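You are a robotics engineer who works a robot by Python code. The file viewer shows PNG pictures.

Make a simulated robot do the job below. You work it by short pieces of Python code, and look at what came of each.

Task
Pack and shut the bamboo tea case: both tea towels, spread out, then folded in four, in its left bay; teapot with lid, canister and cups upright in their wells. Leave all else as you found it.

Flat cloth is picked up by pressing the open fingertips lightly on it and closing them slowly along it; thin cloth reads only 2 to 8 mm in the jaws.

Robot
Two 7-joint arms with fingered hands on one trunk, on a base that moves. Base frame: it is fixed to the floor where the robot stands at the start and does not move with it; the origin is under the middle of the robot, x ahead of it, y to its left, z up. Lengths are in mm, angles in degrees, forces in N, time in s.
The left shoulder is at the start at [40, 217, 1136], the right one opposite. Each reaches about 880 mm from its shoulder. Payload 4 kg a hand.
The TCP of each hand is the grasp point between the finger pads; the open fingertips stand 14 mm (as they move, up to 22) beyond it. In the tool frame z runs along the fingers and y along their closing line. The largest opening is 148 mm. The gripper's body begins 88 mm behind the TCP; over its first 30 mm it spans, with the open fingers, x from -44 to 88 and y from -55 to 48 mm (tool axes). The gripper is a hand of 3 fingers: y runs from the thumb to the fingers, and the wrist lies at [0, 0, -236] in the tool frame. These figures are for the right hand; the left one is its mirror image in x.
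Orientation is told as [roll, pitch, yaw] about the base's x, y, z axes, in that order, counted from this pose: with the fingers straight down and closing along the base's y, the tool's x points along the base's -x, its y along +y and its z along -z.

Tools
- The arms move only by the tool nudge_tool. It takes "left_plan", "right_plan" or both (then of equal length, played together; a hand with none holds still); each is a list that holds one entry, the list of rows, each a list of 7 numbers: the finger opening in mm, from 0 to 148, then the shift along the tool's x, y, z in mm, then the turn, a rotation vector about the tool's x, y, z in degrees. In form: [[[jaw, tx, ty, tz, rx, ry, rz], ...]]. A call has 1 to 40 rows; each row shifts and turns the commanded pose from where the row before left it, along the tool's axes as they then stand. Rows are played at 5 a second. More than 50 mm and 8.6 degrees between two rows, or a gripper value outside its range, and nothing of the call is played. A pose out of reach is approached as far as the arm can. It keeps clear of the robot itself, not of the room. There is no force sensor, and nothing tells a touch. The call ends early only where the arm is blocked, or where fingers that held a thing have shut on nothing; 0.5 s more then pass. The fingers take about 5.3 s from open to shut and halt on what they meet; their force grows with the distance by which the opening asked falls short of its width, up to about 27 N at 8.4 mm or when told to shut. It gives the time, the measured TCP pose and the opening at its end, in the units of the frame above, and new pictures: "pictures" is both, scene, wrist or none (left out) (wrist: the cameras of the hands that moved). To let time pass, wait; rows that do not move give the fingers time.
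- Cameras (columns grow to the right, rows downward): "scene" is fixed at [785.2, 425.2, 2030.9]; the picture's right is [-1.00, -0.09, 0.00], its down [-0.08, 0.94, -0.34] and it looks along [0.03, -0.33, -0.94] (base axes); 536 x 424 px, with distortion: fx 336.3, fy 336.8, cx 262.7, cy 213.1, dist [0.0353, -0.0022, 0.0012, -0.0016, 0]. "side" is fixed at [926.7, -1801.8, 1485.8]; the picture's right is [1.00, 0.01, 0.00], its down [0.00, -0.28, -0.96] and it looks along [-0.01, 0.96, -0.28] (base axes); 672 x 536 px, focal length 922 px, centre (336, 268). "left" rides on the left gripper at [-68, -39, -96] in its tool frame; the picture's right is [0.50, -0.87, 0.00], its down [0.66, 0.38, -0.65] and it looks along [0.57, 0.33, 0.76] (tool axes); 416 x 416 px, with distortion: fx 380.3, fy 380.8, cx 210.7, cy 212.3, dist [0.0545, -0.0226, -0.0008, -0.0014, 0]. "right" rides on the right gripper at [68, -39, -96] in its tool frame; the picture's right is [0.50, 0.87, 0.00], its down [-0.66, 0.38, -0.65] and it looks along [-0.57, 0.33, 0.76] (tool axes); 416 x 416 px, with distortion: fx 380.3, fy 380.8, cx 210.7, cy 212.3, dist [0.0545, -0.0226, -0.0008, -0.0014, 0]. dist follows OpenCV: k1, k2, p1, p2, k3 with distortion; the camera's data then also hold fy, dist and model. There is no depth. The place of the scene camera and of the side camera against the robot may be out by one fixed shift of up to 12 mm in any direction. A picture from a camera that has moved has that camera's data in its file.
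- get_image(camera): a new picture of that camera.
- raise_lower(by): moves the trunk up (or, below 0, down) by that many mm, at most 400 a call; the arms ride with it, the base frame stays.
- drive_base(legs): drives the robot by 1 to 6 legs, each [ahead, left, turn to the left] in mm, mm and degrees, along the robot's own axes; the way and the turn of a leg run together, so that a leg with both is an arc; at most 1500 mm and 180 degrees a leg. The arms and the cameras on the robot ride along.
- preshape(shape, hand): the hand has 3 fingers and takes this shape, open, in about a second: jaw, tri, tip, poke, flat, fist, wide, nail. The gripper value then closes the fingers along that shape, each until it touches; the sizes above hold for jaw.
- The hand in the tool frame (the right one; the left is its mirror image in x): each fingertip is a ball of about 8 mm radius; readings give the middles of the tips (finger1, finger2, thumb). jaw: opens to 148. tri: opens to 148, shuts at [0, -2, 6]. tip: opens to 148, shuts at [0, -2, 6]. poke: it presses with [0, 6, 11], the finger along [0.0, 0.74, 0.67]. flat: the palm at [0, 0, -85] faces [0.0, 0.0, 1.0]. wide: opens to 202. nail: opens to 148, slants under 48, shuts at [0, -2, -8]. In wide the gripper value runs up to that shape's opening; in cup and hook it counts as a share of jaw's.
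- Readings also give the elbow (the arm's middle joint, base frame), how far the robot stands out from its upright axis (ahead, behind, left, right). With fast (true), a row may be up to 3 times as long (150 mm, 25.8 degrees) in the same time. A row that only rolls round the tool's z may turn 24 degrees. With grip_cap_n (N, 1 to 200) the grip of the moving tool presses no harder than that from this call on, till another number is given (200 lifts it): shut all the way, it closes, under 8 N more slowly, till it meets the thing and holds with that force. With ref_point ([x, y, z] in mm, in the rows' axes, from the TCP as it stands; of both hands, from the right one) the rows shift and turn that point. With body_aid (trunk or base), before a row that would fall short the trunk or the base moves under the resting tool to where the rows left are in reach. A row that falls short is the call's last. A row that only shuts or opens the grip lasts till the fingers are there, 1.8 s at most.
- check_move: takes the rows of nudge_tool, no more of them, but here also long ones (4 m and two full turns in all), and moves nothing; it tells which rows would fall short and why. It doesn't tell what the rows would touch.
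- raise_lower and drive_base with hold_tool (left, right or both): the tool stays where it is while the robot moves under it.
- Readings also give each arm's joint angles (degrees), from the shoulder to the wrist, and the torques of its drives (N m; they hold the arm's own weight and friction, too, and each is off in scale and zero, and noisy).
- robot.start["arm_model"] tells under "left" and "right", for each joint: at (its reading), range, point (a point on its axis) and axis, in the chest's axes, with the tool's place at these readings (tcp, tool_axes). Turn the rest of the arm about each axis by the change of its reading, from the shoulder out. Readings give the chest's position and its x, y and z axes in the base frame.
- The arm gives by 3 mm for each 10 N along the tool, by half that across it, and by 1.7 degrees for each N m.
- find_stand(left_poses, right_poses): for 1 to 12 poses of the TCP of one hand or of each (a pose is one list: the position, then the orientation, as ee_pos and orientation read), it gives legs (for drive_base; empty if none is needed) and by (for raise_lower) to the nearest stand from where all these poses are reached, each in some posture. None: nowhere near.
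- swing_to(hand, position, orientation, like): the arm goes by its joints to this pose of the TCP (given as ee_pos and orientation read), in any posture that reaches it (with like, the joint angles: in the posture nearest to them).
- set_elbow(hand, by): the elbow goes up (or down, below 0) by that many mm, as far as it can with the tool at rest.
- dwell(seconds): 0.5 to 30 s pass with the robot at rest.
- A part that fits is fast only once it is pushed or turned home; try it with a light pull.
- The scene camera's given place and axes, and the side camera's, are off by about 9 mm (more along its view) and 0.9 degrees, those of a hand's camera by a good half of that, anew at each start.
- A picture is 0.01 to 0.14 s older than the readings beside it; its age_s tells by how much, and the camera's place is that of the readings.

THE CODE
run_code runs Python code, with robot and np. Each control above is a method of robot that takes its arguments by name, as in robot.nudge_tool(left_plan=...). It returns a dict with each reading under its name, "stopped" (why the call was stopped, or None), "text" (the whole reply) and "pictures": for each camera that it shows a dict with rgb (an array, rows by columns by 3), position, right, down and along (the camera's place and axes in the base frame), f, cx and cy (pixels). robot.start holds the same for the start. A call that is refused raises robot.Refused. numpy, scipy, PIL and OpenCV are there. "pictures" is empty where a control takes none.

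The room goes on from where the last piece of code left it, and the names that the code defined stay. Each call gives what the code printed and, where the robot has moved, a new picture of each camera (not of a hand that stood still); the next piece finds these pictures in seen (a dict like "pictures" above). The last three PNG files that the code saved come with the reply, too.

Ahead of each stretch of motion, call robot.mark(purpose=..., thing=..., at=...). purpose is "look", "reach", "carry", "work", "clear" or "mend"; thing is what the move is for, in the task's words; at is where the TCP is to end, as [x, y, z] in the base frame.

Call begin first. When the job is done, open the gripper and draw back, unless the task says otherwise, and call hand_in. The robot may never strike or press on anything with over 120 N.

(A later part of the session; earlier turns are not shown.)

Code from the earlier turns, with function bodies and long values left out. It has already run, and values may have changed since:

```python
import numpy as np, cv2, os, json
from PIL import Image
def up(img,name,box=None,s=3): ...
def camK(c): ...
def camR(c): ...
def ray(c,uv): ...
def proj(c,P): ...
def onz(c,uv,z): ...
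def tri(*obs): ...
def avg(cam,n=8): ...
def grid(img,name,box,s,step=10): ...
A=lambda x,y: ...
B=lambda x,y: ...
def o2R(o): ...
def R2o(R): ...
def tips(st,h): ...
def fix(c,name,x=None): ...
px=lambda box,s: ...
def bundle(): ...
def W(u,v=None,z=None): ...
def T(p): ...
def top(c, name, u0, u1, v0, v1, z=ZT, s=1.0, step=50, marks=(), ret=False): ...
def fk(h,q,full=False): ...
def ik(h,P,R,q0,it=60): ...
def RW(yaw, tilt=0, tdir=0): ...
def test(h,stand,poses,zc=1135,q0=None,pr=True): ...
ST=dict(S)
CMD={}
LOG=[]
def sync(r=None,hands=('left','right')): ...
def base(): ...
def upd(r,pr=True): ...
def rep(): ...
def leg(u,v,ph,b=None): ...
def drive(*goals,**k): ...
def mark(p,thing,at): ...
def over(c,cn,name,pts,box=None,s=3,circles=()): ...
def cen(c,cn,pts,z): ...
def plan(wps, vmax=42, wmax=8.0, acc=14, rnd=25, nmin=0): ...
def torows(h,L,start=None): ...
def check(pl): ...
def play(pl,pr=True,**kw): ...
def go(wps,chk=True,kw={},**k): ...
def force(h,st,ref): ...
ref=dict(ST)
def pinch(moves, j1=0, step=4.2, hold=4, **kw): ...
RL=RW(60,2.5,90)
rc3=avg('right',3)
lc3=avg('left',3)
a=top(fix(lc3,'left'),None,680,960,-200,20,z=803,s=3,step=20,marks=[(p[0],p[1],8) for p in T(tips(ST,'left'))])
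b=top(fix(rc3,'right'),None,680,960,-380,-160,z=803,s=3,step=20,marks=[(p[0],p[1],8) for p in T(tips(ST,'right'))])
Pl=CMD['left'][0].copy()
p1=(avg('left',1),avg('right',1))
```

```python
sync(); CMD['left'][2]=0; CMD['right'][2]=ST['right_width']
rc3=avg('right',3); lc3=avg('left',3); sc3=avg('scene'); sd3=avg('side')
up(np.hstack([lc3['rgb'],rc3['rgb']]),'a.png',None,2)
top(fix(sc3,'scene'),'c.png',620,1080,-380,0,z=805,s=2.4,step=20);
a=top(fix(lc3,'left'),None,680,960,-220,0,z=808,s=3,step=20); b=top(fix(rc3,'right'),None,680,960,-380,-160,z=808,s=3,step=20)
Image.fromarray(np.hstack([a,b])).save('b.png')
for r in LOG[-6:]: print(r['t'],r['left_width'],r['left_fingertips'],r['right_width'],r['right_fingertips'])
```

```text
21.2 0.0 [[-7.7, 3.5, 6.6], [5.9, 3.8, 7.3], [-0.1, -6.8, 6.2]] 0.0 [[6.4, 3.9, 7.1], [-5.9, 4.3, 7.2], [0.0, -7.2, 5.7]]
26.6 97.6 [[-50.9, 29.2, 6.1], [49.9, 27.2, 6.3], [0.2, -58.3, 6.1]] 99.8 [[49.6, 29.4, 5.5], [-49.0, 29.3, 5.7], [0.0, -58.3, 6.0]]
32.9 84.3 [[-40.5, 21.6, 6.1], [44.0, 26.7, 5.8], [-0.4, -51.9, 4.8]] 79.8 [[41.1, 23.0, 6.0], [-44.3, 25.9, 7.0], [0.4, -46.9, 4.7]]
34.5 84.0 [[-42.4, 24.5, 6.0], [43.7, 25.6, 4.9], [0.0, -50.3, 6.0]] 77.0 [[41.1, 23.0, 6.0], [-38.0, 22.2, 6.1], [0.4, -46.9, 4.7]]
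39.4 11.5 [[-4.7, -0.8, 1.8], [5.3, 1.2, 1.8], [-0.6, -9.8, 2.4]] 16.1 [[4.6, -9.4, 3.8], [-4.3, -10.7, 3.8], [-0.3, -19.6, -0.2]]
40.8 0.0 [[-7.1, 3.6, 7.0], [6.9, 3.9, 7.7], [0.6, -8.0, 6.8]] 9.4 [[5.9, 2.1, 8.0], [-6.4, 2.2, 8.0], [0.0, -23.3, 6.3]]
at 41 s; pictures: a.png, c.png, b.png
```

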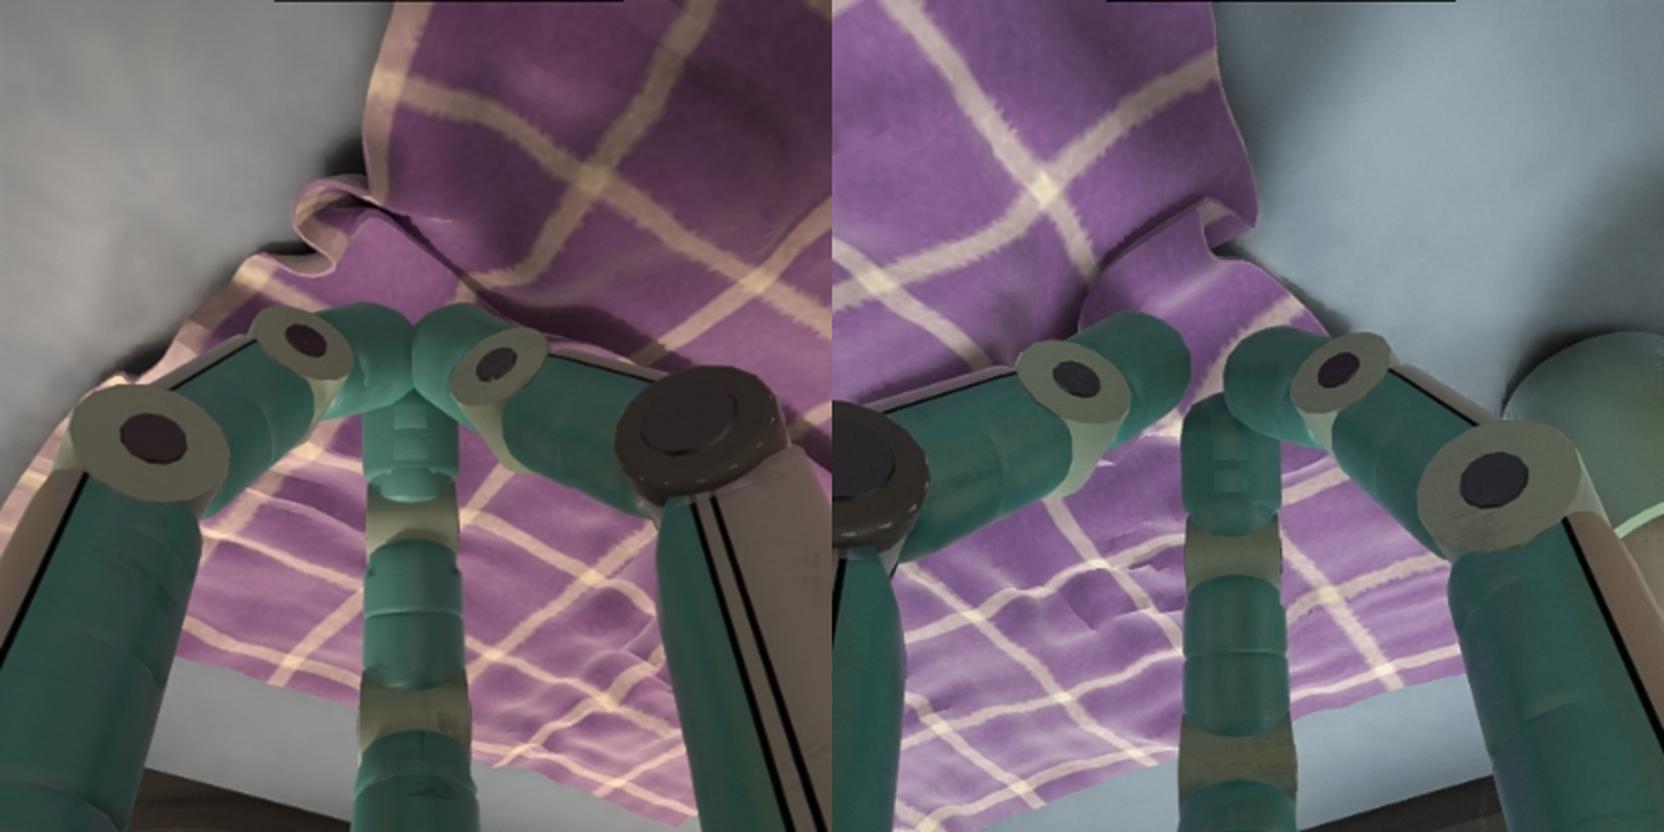

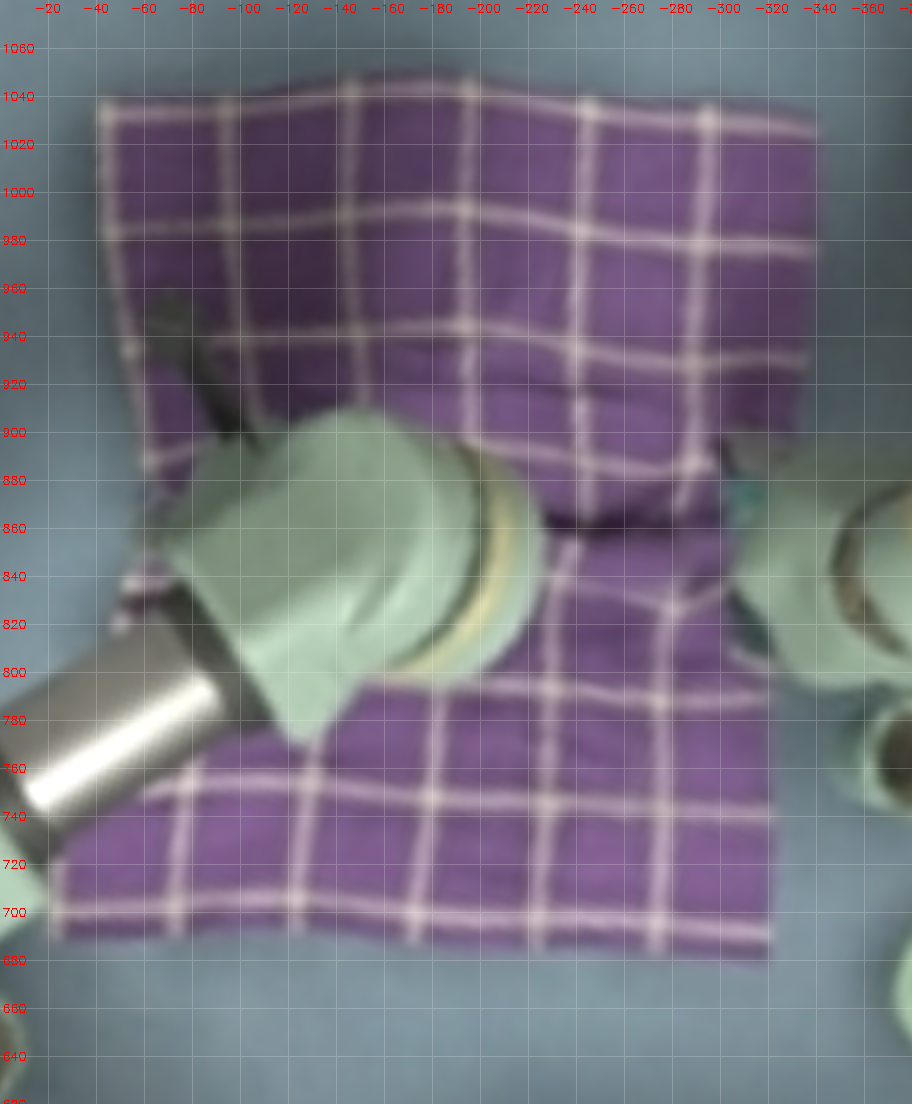

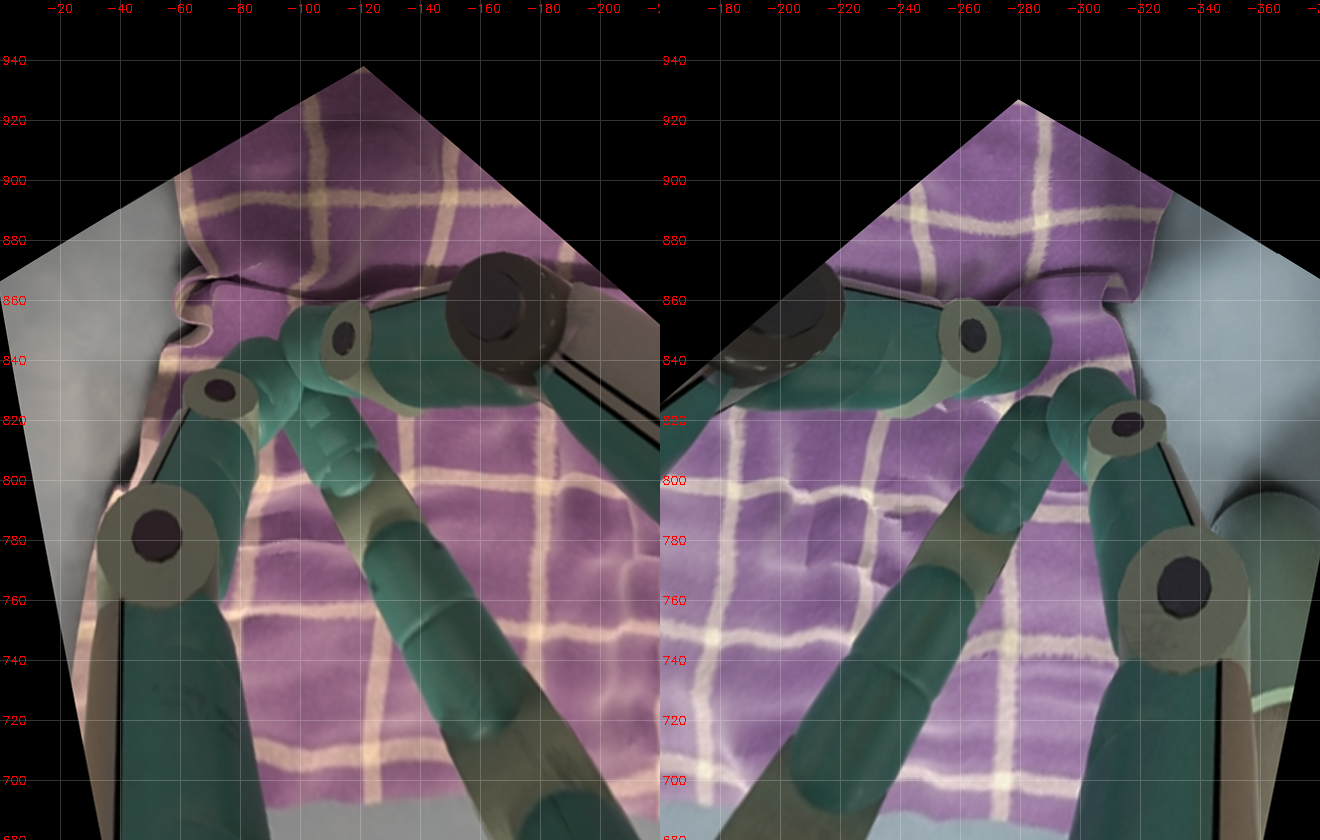

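```python
import time
sdf=fix(sd3,'side')
pts=[W(862,v,z) for v in(-80,-180,-280,-315) for z in(802,812,822)]
over(sd3,'side','a.png',pts,(270,275,390,345),12)
```

```text
at 41 s; pictures: a.png
```

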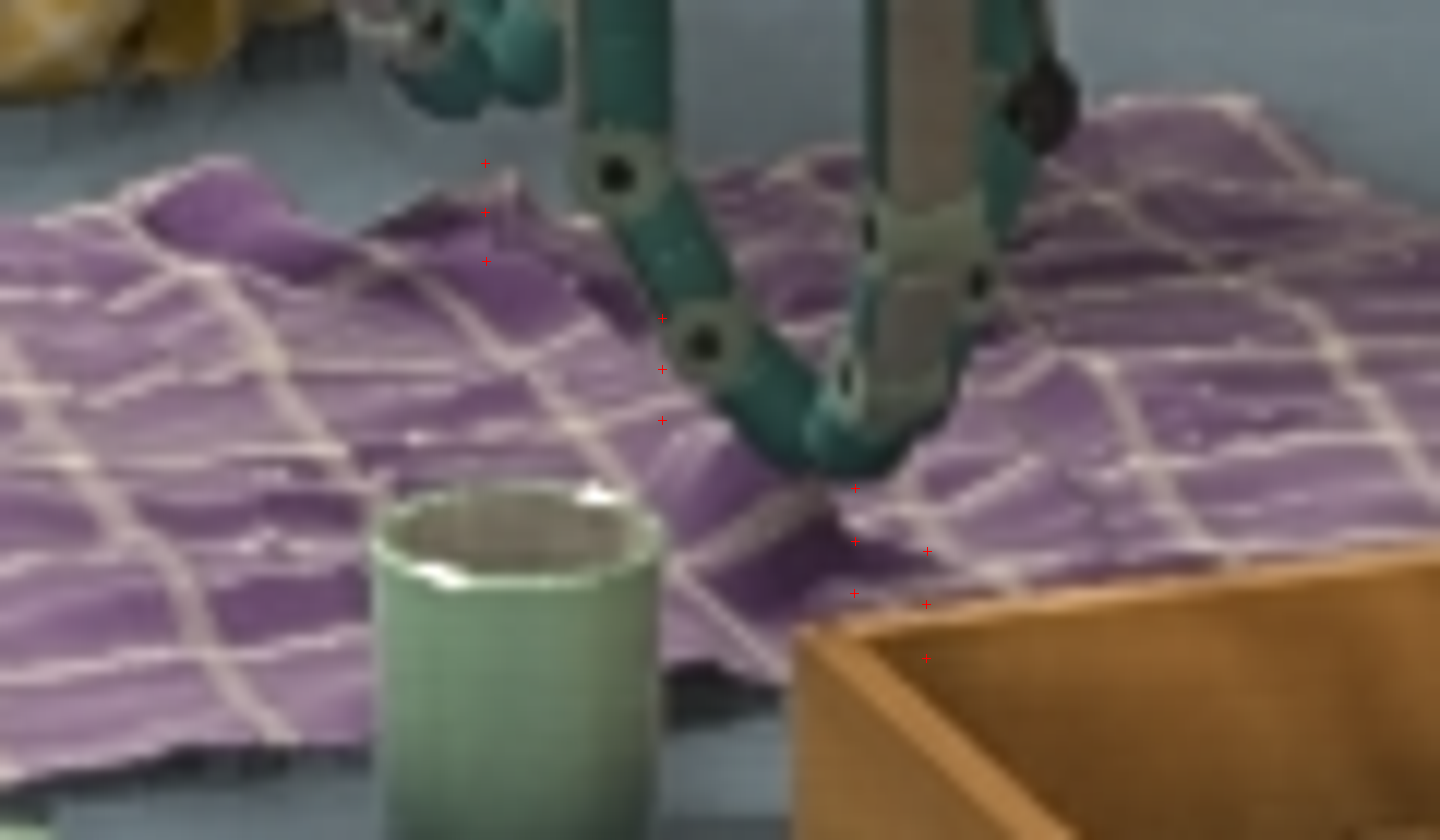

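```python
def duo(name='a.png',s=2,rows=None):
    rows=rows or [(avg('left',1),avg('right',1))]
    up(np.vstack([np.hstack([a['rgb'],b['rgb']]) for a,b in rows]),name,None,s)
def tp():
    for h in('left','right'): print('  ',h,ST[h+'_width'],ST[h+'_fingertips'],'z',round(ST[h+'_ee_pos'][2],1),force(h,ST,ref))
mark('mend','purple tea towel',(850,-100,816))
pl=plan({'left':[((850,-100,840),RW(90),74),((850,-100,815.5),RW(90),74)],'right':[((850,-272,840),RW(90),74),((850,-272,815),RW(90),74)]},vmax=30,rnd=5,nmin=20)
print(check(pl))
r=play(pl,grip_cap_n=5); tp()
I=[(avg('left',1),avg('right',1))]
r=pinch({'left':(0,0,0),'right':(0,0,0)},j1=45,step=3.5,hold=0,pr=False); tp()
I.append((avg('left',1),avg('right',1)))
duo('a.png',1.6,I)
```

```text
every row is in reach
left fingertips at the last pose, as now bent (base frame): [[821.0, 228.0, 809.0], [825.0, 217.0, 809.0], [834.0, 227.0, 810.0]]
right fingertips at the last pose, as now bent (base frame): [[890.0, 57.0, 808.0], [886.0, 70.0, 808.0], [906.0, 70.0, 809.0]]
t 45.6 stopped None base [ 3.114e+02 -2.563e+02  1.000e-01] chest z 1135.6
left [ 849.7 -100.3  816.2] [ 0.  -0.1 89.9] w 73.1 err [-0.3 -0.3  0.7] q [72.3, 29.9, -76.4, 89.8, -144.2, 115.7, 18.8]
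right [ 850.3 -272.   816.5] [ 0.1  0.1 90. ] w 73.8 err [ 0.3 -0.   1.5] q [84.8, 11.4, -96.8, 78.9, -123.5, 97.5, 38.5]
   left 73.1 [[-39.2, 22.0, 5.8], [38.0, 21.8, 6.2], [0.2, -43.3, 6.2]] z 816.2 [-0.1  0.8  0.9]
   right 73.8 [[38.9, 21.4, 5.9], [-39.4, 22.6, 6.4], [0.1, -45.1, 5.5]] z 816.5 [-1.  -1.8  4.2]
   left 44.1 [[-24.5, 14.3, 4.9], [24.2, 13.3, 5.1], [-0.4, -28.8, 4.9]] z 815.5 [-0.2 -0.4  0.2]
   right 39.2 [[21.2, 12.3, 3.5], [-20.5, 11.9, 4.9], [-0.3, -24.5, 5.0]] z 815.1 [0.  0.1 1. ]
at 49 s; pictures: scene, right, left, side, a.png
```

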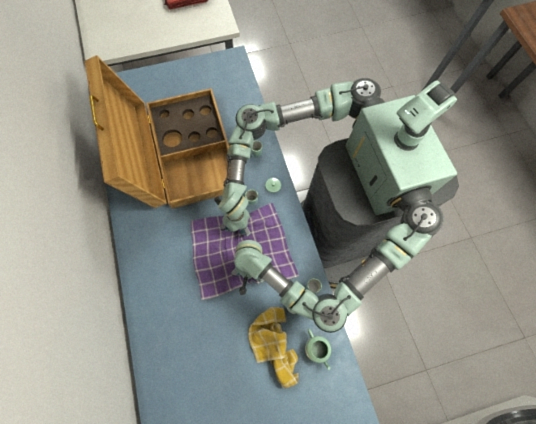

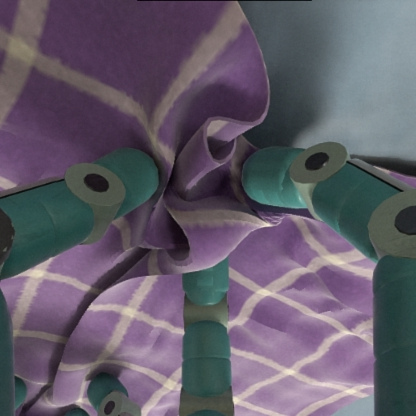

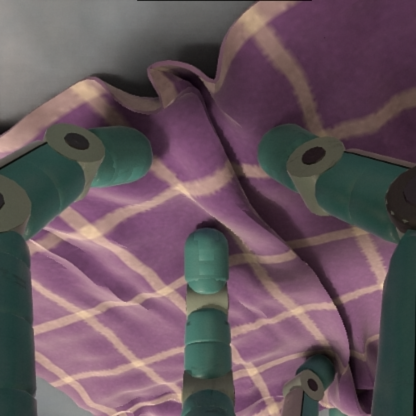

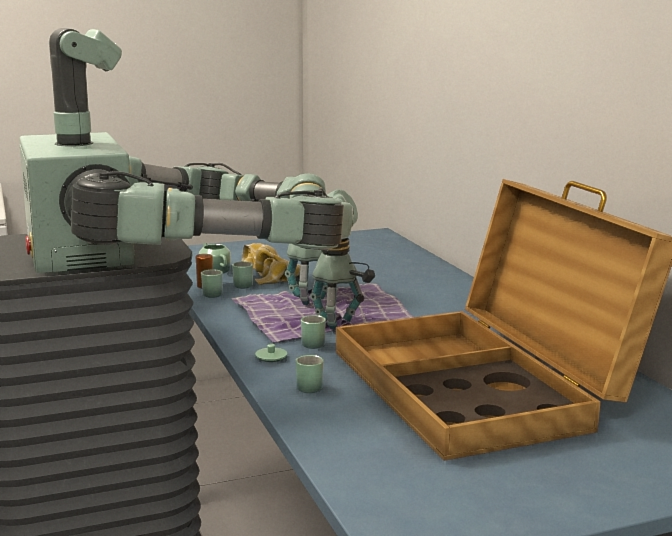

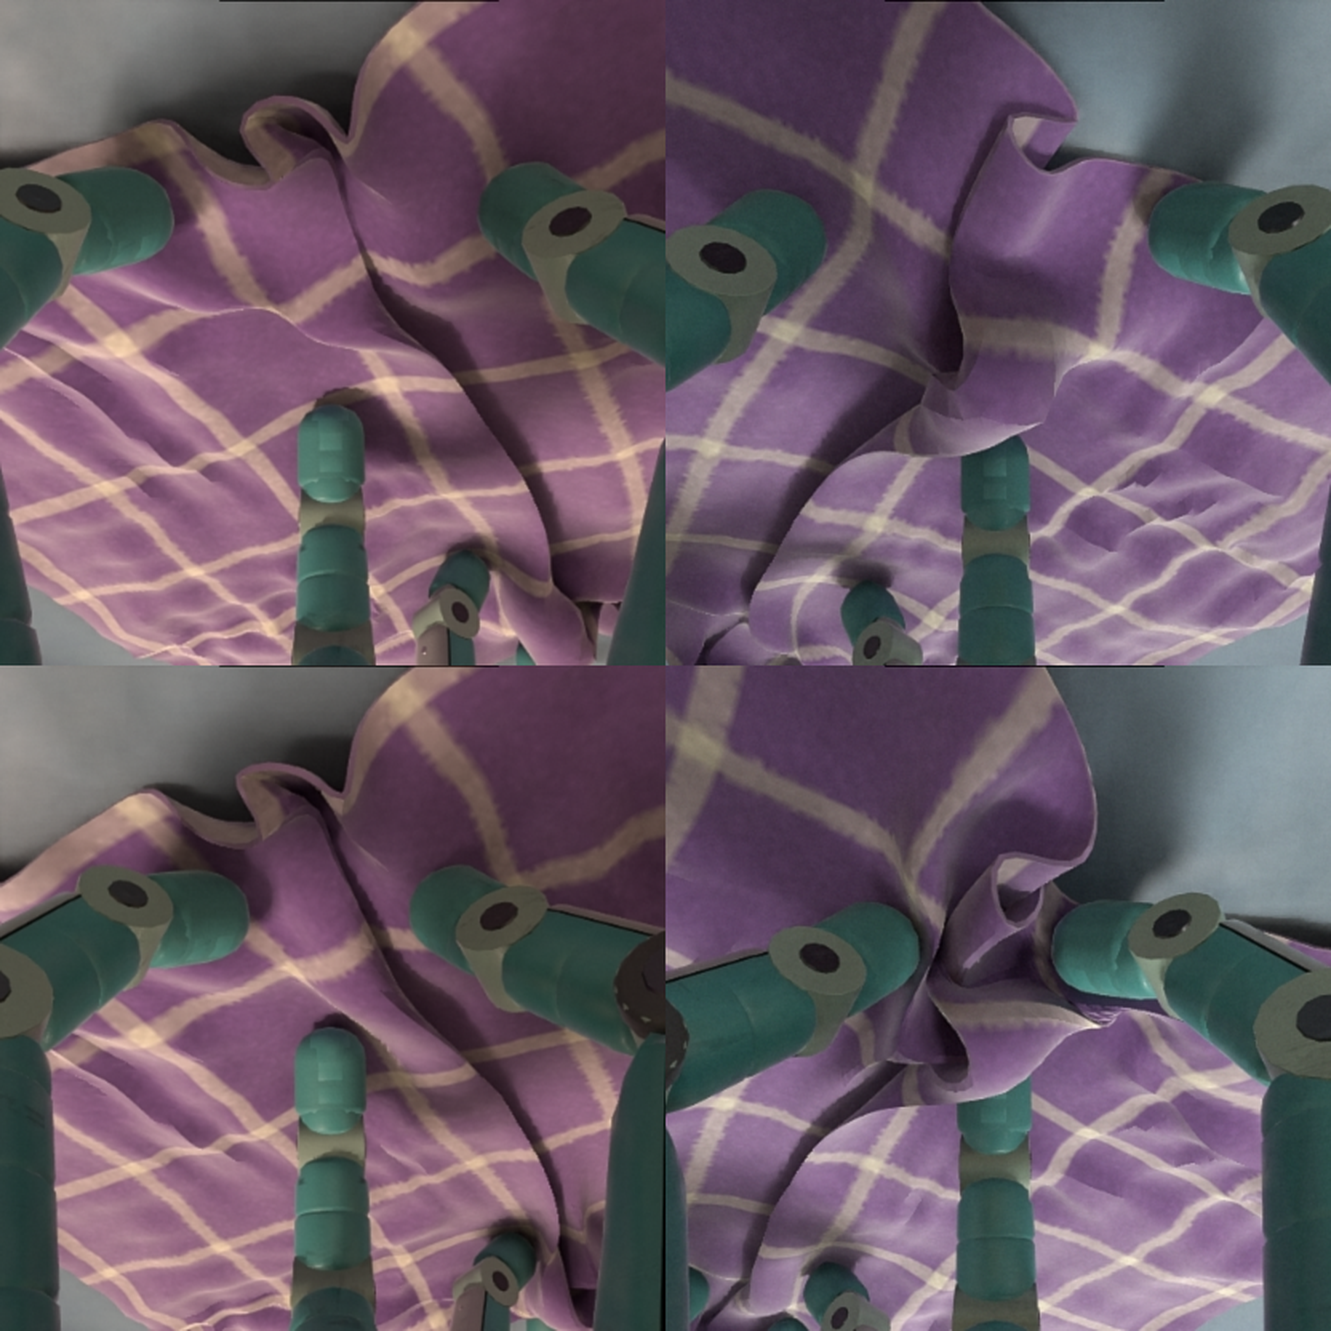

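```python
r=play({'left':[(CMD['left'][0]+[0,0,-3],RW(90),45)]*2,'right':[(CMD['right'][0]+[0,0,-1.5],RW(90),45)]*2},pr=False); tp()
r=pinch({'left':(0,0,-.5),'right':(0,0,-.5)},j1=18,step=3.5,hold=0,pr=False); tp()
duo()
```

```text
left 45.8 [[-26.1, 15.4, 6.6], [26.3, 15.2, 6.5], [0.4, -29.5, 5.8]] z 815.2 [-0.7  1.6  4.5]
   right 36.8 [[21.7, 12.2, 4.4], [-20.6, 12.3, 5.0], [-0.3, -24.5, 5.0]] z 815.7 [-0.5 -1.8  6.3]
   left 25.5 [[-11.3, 8.2, 3.3], [11.8, 7.4, 2.8], [0.0, -15.7, 3.0]] z 813.0 [-0.5  1.3  1.5]
   right 24.8 [[12.1, 7.1, 3.9], [-14.1, 8.4, 3.7], [-0.6, -16.3, 4.4]] z 814.3 [ 0.6 -0.1  4.9]
at 53 s; pictures: scene, right, left, side, a.png
```

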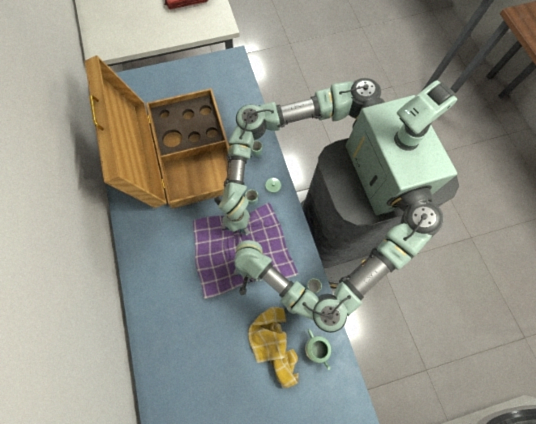

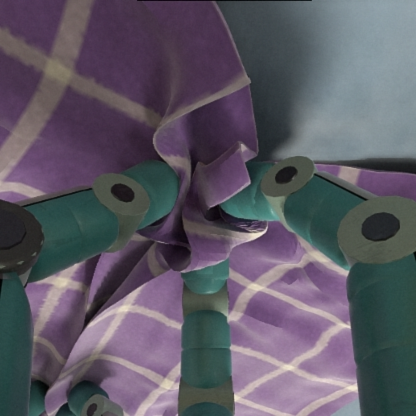

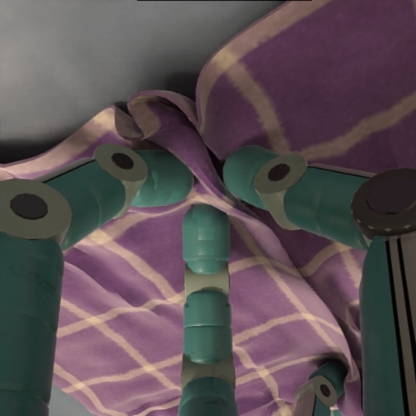

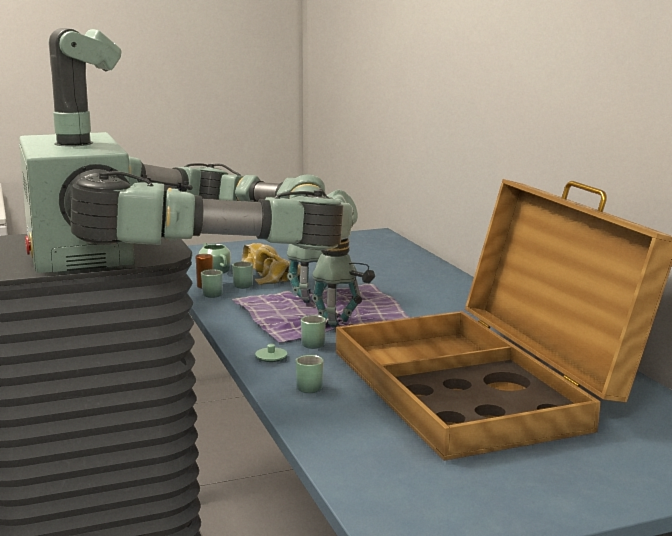

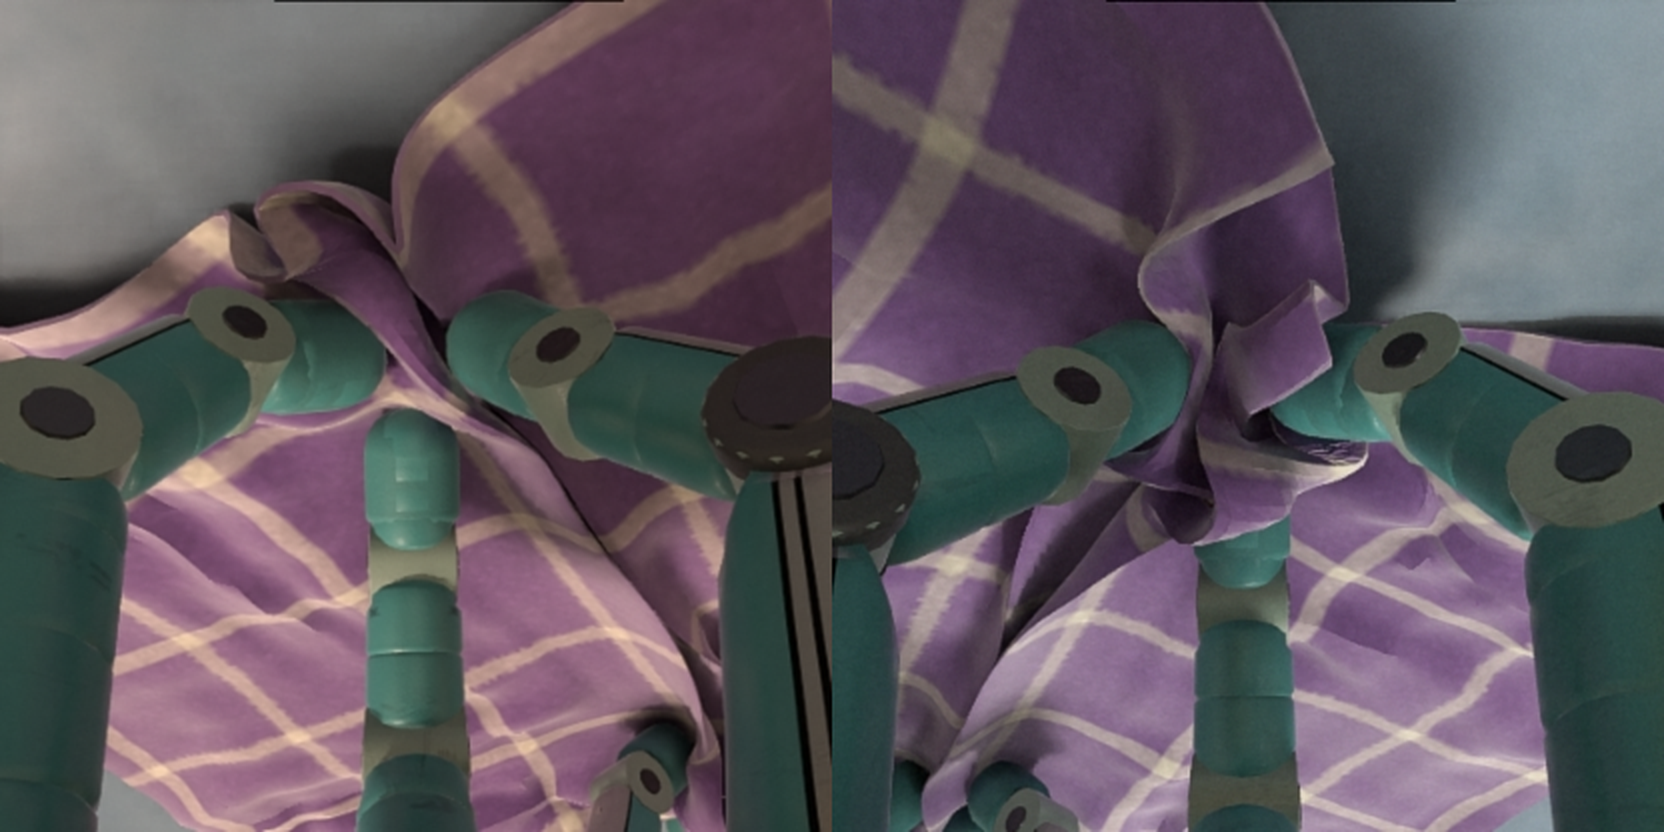

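```python
r=play({'left':[(CMD['left'][0]+[0,0,-1.5],RW(90),j) for j in(18,12,6,0,0,0,0,0)],'right':[(CMD['right'][0],RW(90),j) for j in(18,12,6,0,0,0,0,0)]},pr=False); tp()
I=[(avg('left',1),avg('right',1))]
mark('work','purple tea towel',(850,-86,1020))
r=play(plan({'left':[((850,-100,860),)],'right':[((850,-272,860),)]},acc=4,vmax=12)); tp()
I.append((avg('left',1),avg('right',1)))
duo('a.png',1.6,I)
```

```text
left 17.5 [[-7.4, 4.6, 3.4], [9.5, 5.8, 2.6], [0.1, -12.5, 4.0]] z 813.2 [-0.3  0.8  4.5]
   right 17.1 [[10.5, 5.1, 4.8], [-12.3, 5.8, 4.9], [0.8, -12.7, 4.3]] z 814.5 [-0.2 -0.2  5.1]
t 57.2 stopped None base [ 3.114e+02 -2.563e+02  1.000e-01] chest z 1135.6
left [ 849.8 -100.1  860.6] [ 0.  -0.1 89.9] w 11.5 err [-0.2 -0.1  0.6] q [77.5, 30.5, -76.7, 91.4, -141.8, 119.7, 18.1]
right [ 849.7 -271.4  859.8] [ 0.1  0.  89.9] w 16.1 err [-0.3  0.6 -0.2] q [89.2, 11.9, -95.9, 80.8, -121.2, 100.9, 37.7]
   left 11.5 [[-8.5, 4.4, 4.4], [9.0, 5.0, 3.6], [-0.3, -11.1, 3.8]] z 860.6 [-1.9  1.6  0.6]
   right 16.1 [[10.5, 5.1, 4.8], [-11.7, 5.8, 4.0], [0.8, -12.7, 4.3]] z 859.8 [-0.6 -0.3 -0.2]
at 57 s; pictures: scene, right, left, side, a.png
```

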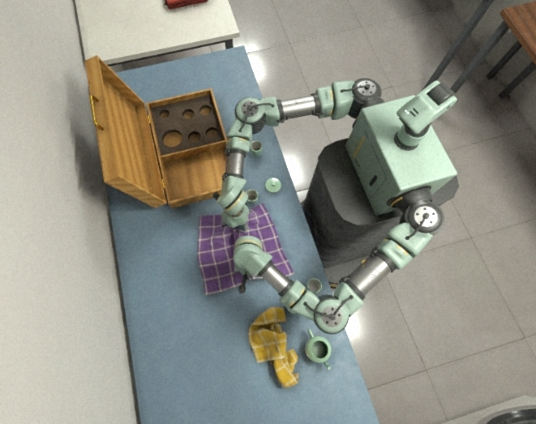

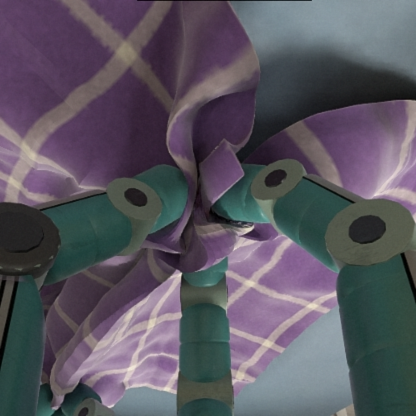

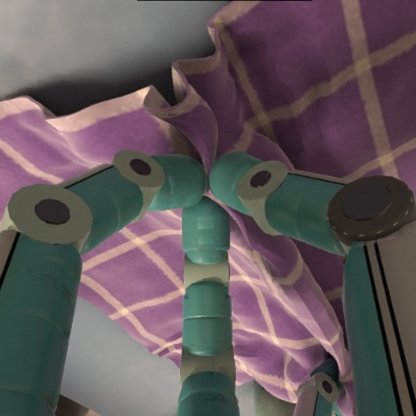

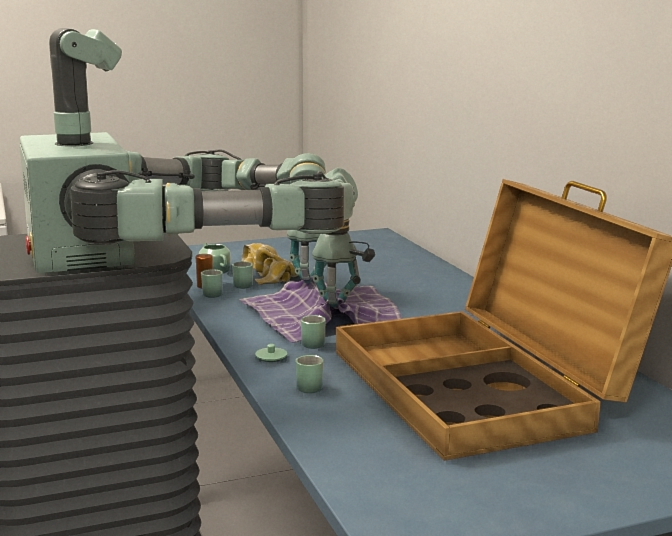

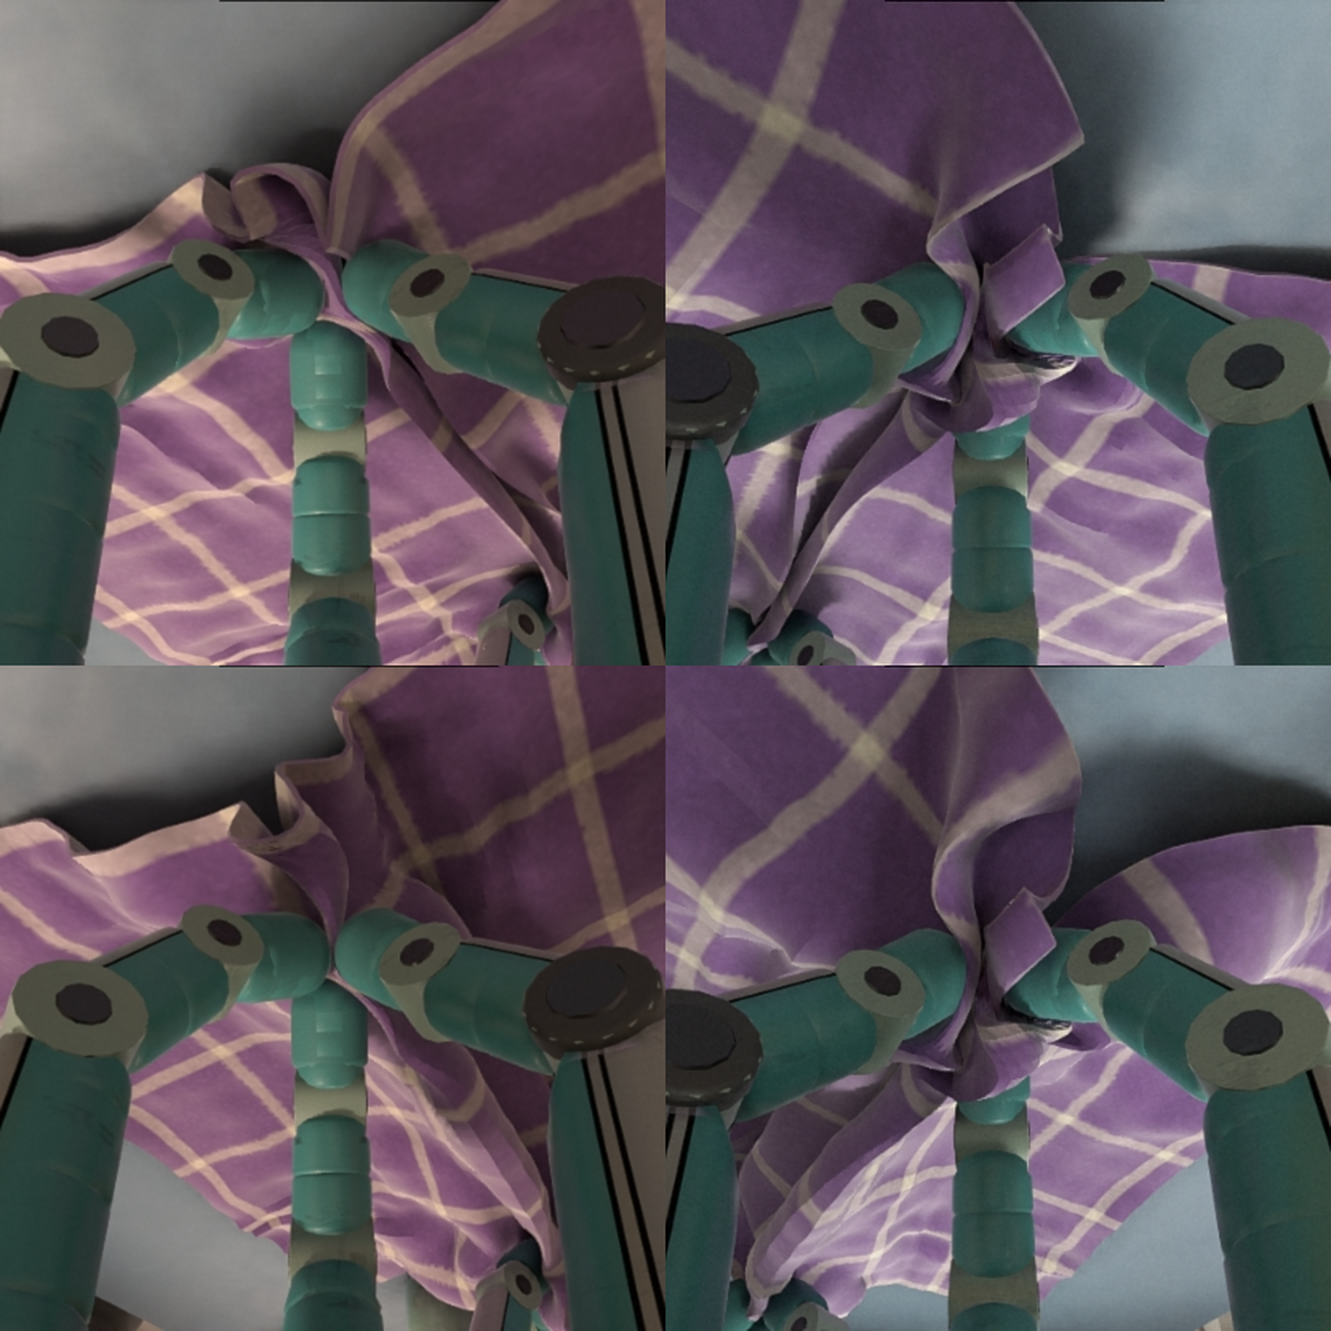

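```python
r=play(plan({'left':[((860,-100,1020),)],'right':[((860,-272,1020),)]},acc=5,vmax=22)); tp()
duo('a.png',1.6)
up(avg('side',1)['rgb'],'b.png',(200,160,440,360),4.5)
```

```text
t 59.9 stopped None base [ 3.114e+02 -2.563e+02  1.000e-01] chest z 1134.0
left [ 859.6  -99.6 1020.7] [-0.  -0.1 90. ] w 11.5 err [-0.4  0.4  0.7] q [97.3, 28.5, -78.5, 84.8, -134.5, 133.5, 8.0]
right [ 859.8 -271.3 1020.2] [ 0.1  0.  89.9] w 16.1 err [-0.2  0.7  0.2] q [106.4, 10.0, -94.4, 73.6, -111.7, 113.8, 26.0]
   left 11.5 [[-8.5, 4.4, 4.4], [9.0, 5.0, 3.6], [-0.3, -11.1, 3.8]] z 1020.7 [-4.1  3.4  0.6]
   right 16.1 [[10.5, 5.1, 4.8], [-11.7, 5.8, 4.0], [0.8, -12.7, 4.3]] z 1020.2 [-2.5  1.6  0.4]
at 60 s; pictures: scene, right, left, side, a.png, b.png
```

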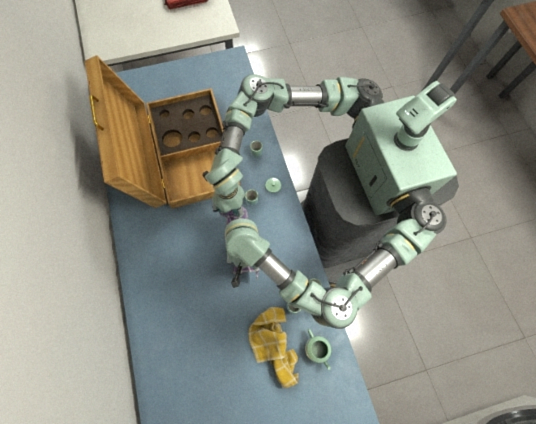

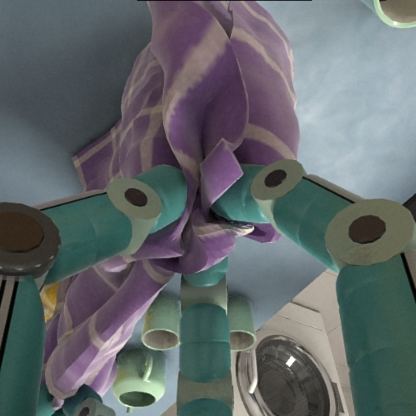

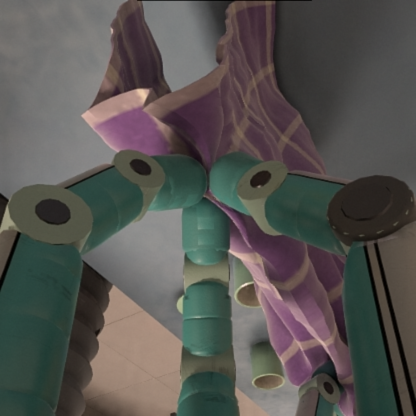

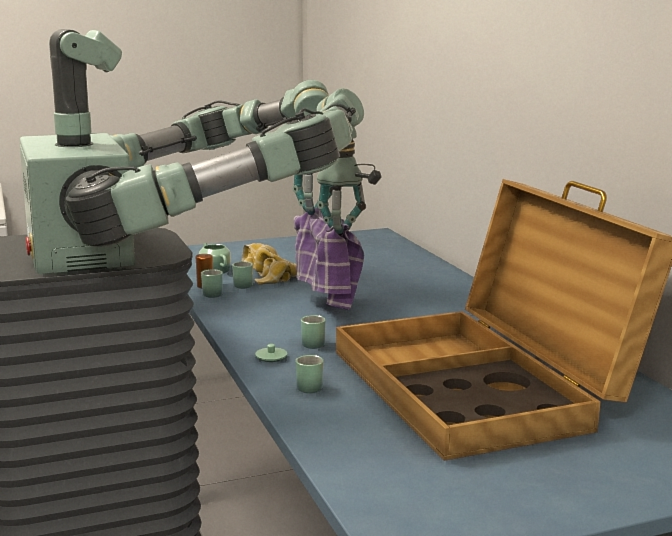

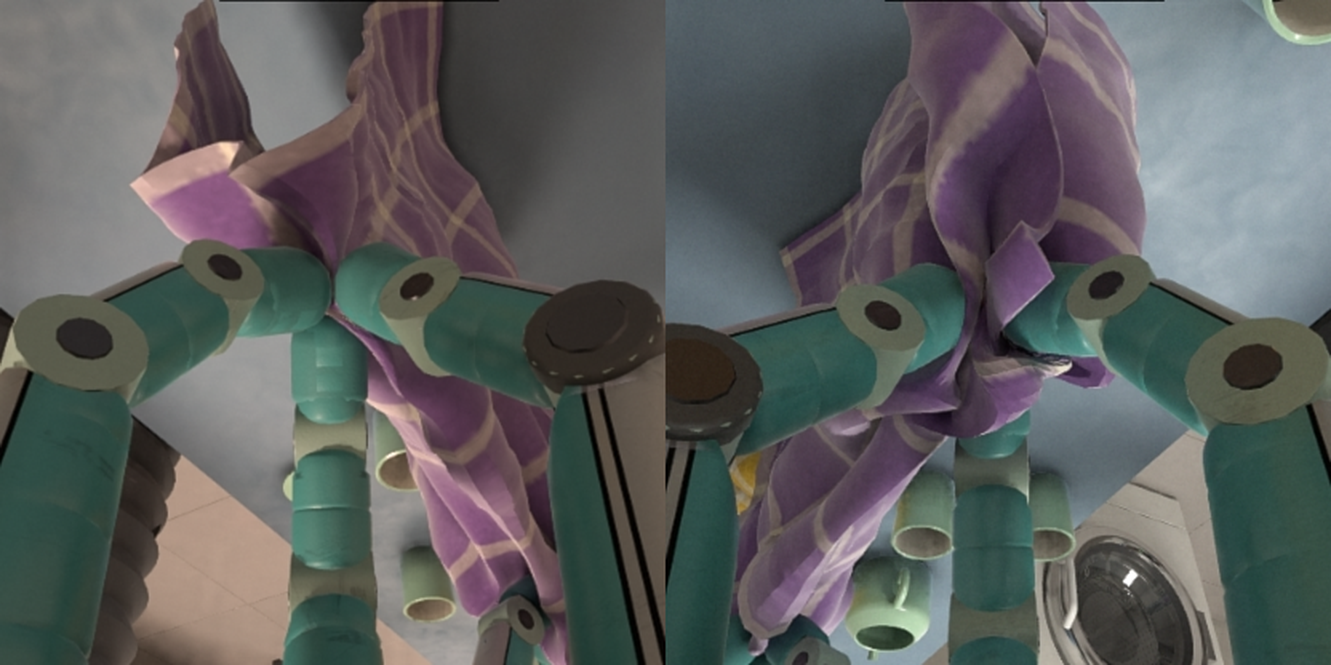

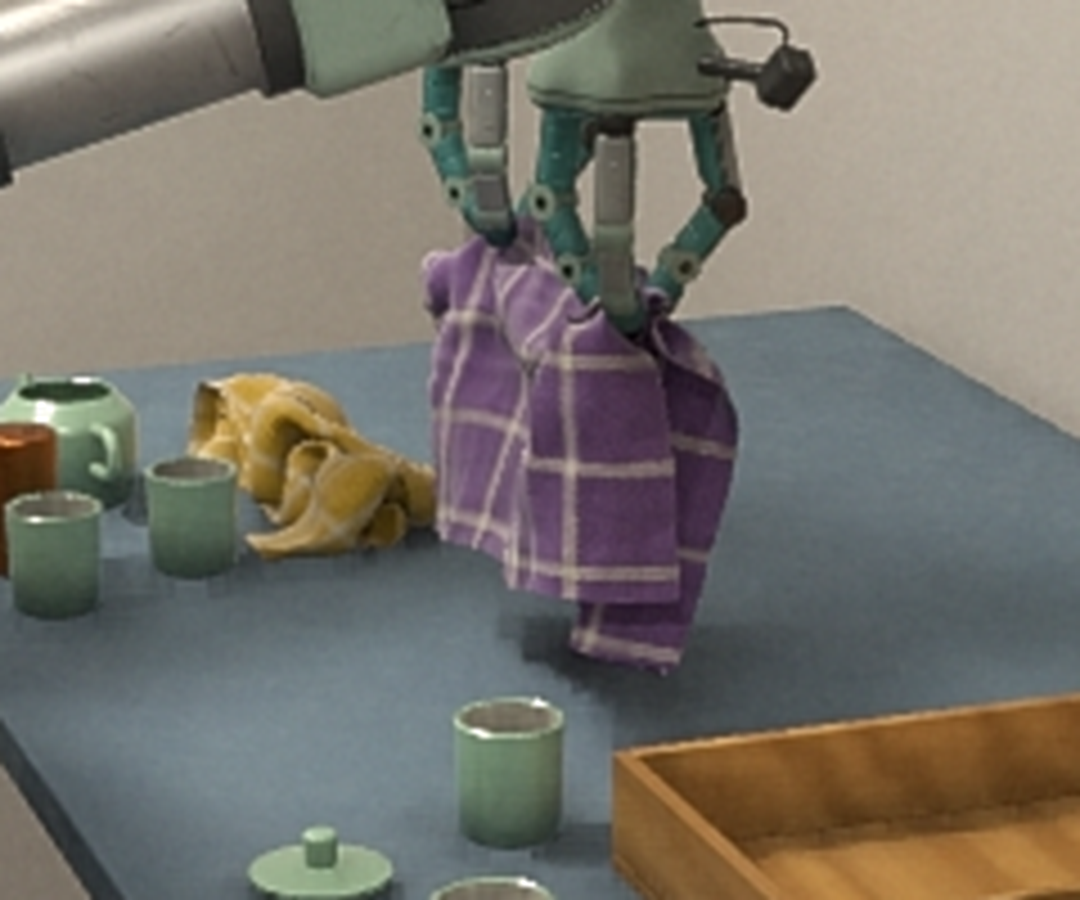

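```python
W_=lambda v:[((850,v,990),RW(90,3,0)),((795,v,915),RW(90,12,0)),((730,v,850),RW(90,20,0)),((672,v,826),RW(90,22,0))]
pl=plan({'left':W_(-100),'right':W_(-272)},acc=5,vmax=20,rnd=20)
print(check(pl))
mark('work','purple tea towel',(672,-100,826))
r=play(pl); tp()
duo('a.png',1.6)
up(avg('side',1)['rgb'],'b.png',(170,230,410,360),6)
top(fix(avg('scene',4),'scene'),'c.png',580,1000,-380,0,z=805,s=2.4,step=20);
```

```text
left hand would fall short: row 15, 16, 17 (row 15: joint 4, 5 at its end (1 is at the shoulder); short by 4.0 mm and 0.0 degrees; the last pose is in reach with the trunk moved by 50.0 mm; with body_aid the robot looks for a place from which the rows are in reach)
left fingertips at the last pose, as now bent (base frame): [[656.0, 164.0, 821.0], [661.0, 148.0, 821.0], [672.0, 162.0, 827.0]]
right fingertips at the last pose, as now bent (base frame): [[726.0, -13.0, 820.0], [717.0, 6.0, 819.0], [737.0, 3.0, 827.0]]
!! t: 65.4
left_ee_pos: [677.6, 163.8, 833.3]
left_orientation: [-21.1, 0.0, 111.7]
left_width: 11.5
left_shape: jaw
left_fingertips: [[-8.5, 4.4, 4.4], [9.0, 5.0, 3.6], [-0.3, -11.1, 3.8]]
left_joint angles: [82.3, 40.0, -102.2, 144.5, -163.9, 110.9, 70.4]
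left_joint torques: [12.77, -0.06, 3.54, 0.42, -0.24, 0.07, 0.07]
left_elbow: [538.0, 401.0, 1089.0]
left hand out of reach, approached as far as the arm can: row 15 (row 15: joint 4, 5 at its end (1 is at the shoulder); short by 4.0 mm and 0.0 degrees)
right_ee_pos: [737.8, 2.7, 831.3]
right_orientation: [-21.4, 0.1, 111.9]
right_width: 16.1
right_shape: jaw
right_fingertips: [[10.5, 5.1, 4.8], [-11.7, 5.8, 4.0], [0.8, -12.7, 4.3]]
right_joint angles: [89.7, 10.9, -108.4, 132.3, -155.4, 108.0, 90.7]
right_joint torques: [14.88, -1.91, 4.69, 1.51, 0.05, 0.03, -0.02]
right_elbow: [857.0, -210.0, 1123.0]
left joints allow a turn about the tool's z of: [290.0, -100.0]
right joints allow a turn about the tool's z of: [90.0, -200.0]
trunk travel left (down, up): [-306.0, 200.0]
robot x, y, heading: [384.4, -122.0, 22.0]
stands out: [480.0, 280.0, 500.0, 330.0]
chest position: [390.4, -118.8, 1133.9]
chest axes: [[0.9281, 0.3723, -0.0043], [-0.3723, 0.9281, -0.0009], [0.0036, 0.0025, 1.0]]
t 65.4 stopped None base [ 3.114e+02 -2.563e+02  1.000e-01] chest z 1133.9
left [ 689.9 -100.2  833.3] [-21.1   0.   89.9] w 11.5 err [17.9 -0.2  7.3] q [82.3, 40.0, -102.2, 144.5, -163.9, 110.9, 70.4]
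right [ 685.8 -272.1  831.3] [-21.4   0.1  90.1] w 16.1 err [13.8 -0.1  5.3] q [89.7, 10.9, -108.4, 132.3, -155.4, 108.0, 90.7]
   left 11.5 [[-8.5, 4.4, 4.4], [9.0, 5.0, 3.6], [-0.3, -11.1, 3.8]] z 833.3 [-0.8  4.  12.4]
   right 16.1 [[10.5, 5.1, 4.8], [-11.7, 5.8, 4.0], [0.8, -12.7, 4.3]] z 831.3 [ 1.1 -1.5  8.5]
at 65 s; pictures: scene, right, left, side, a.png, b.png, c.png
```

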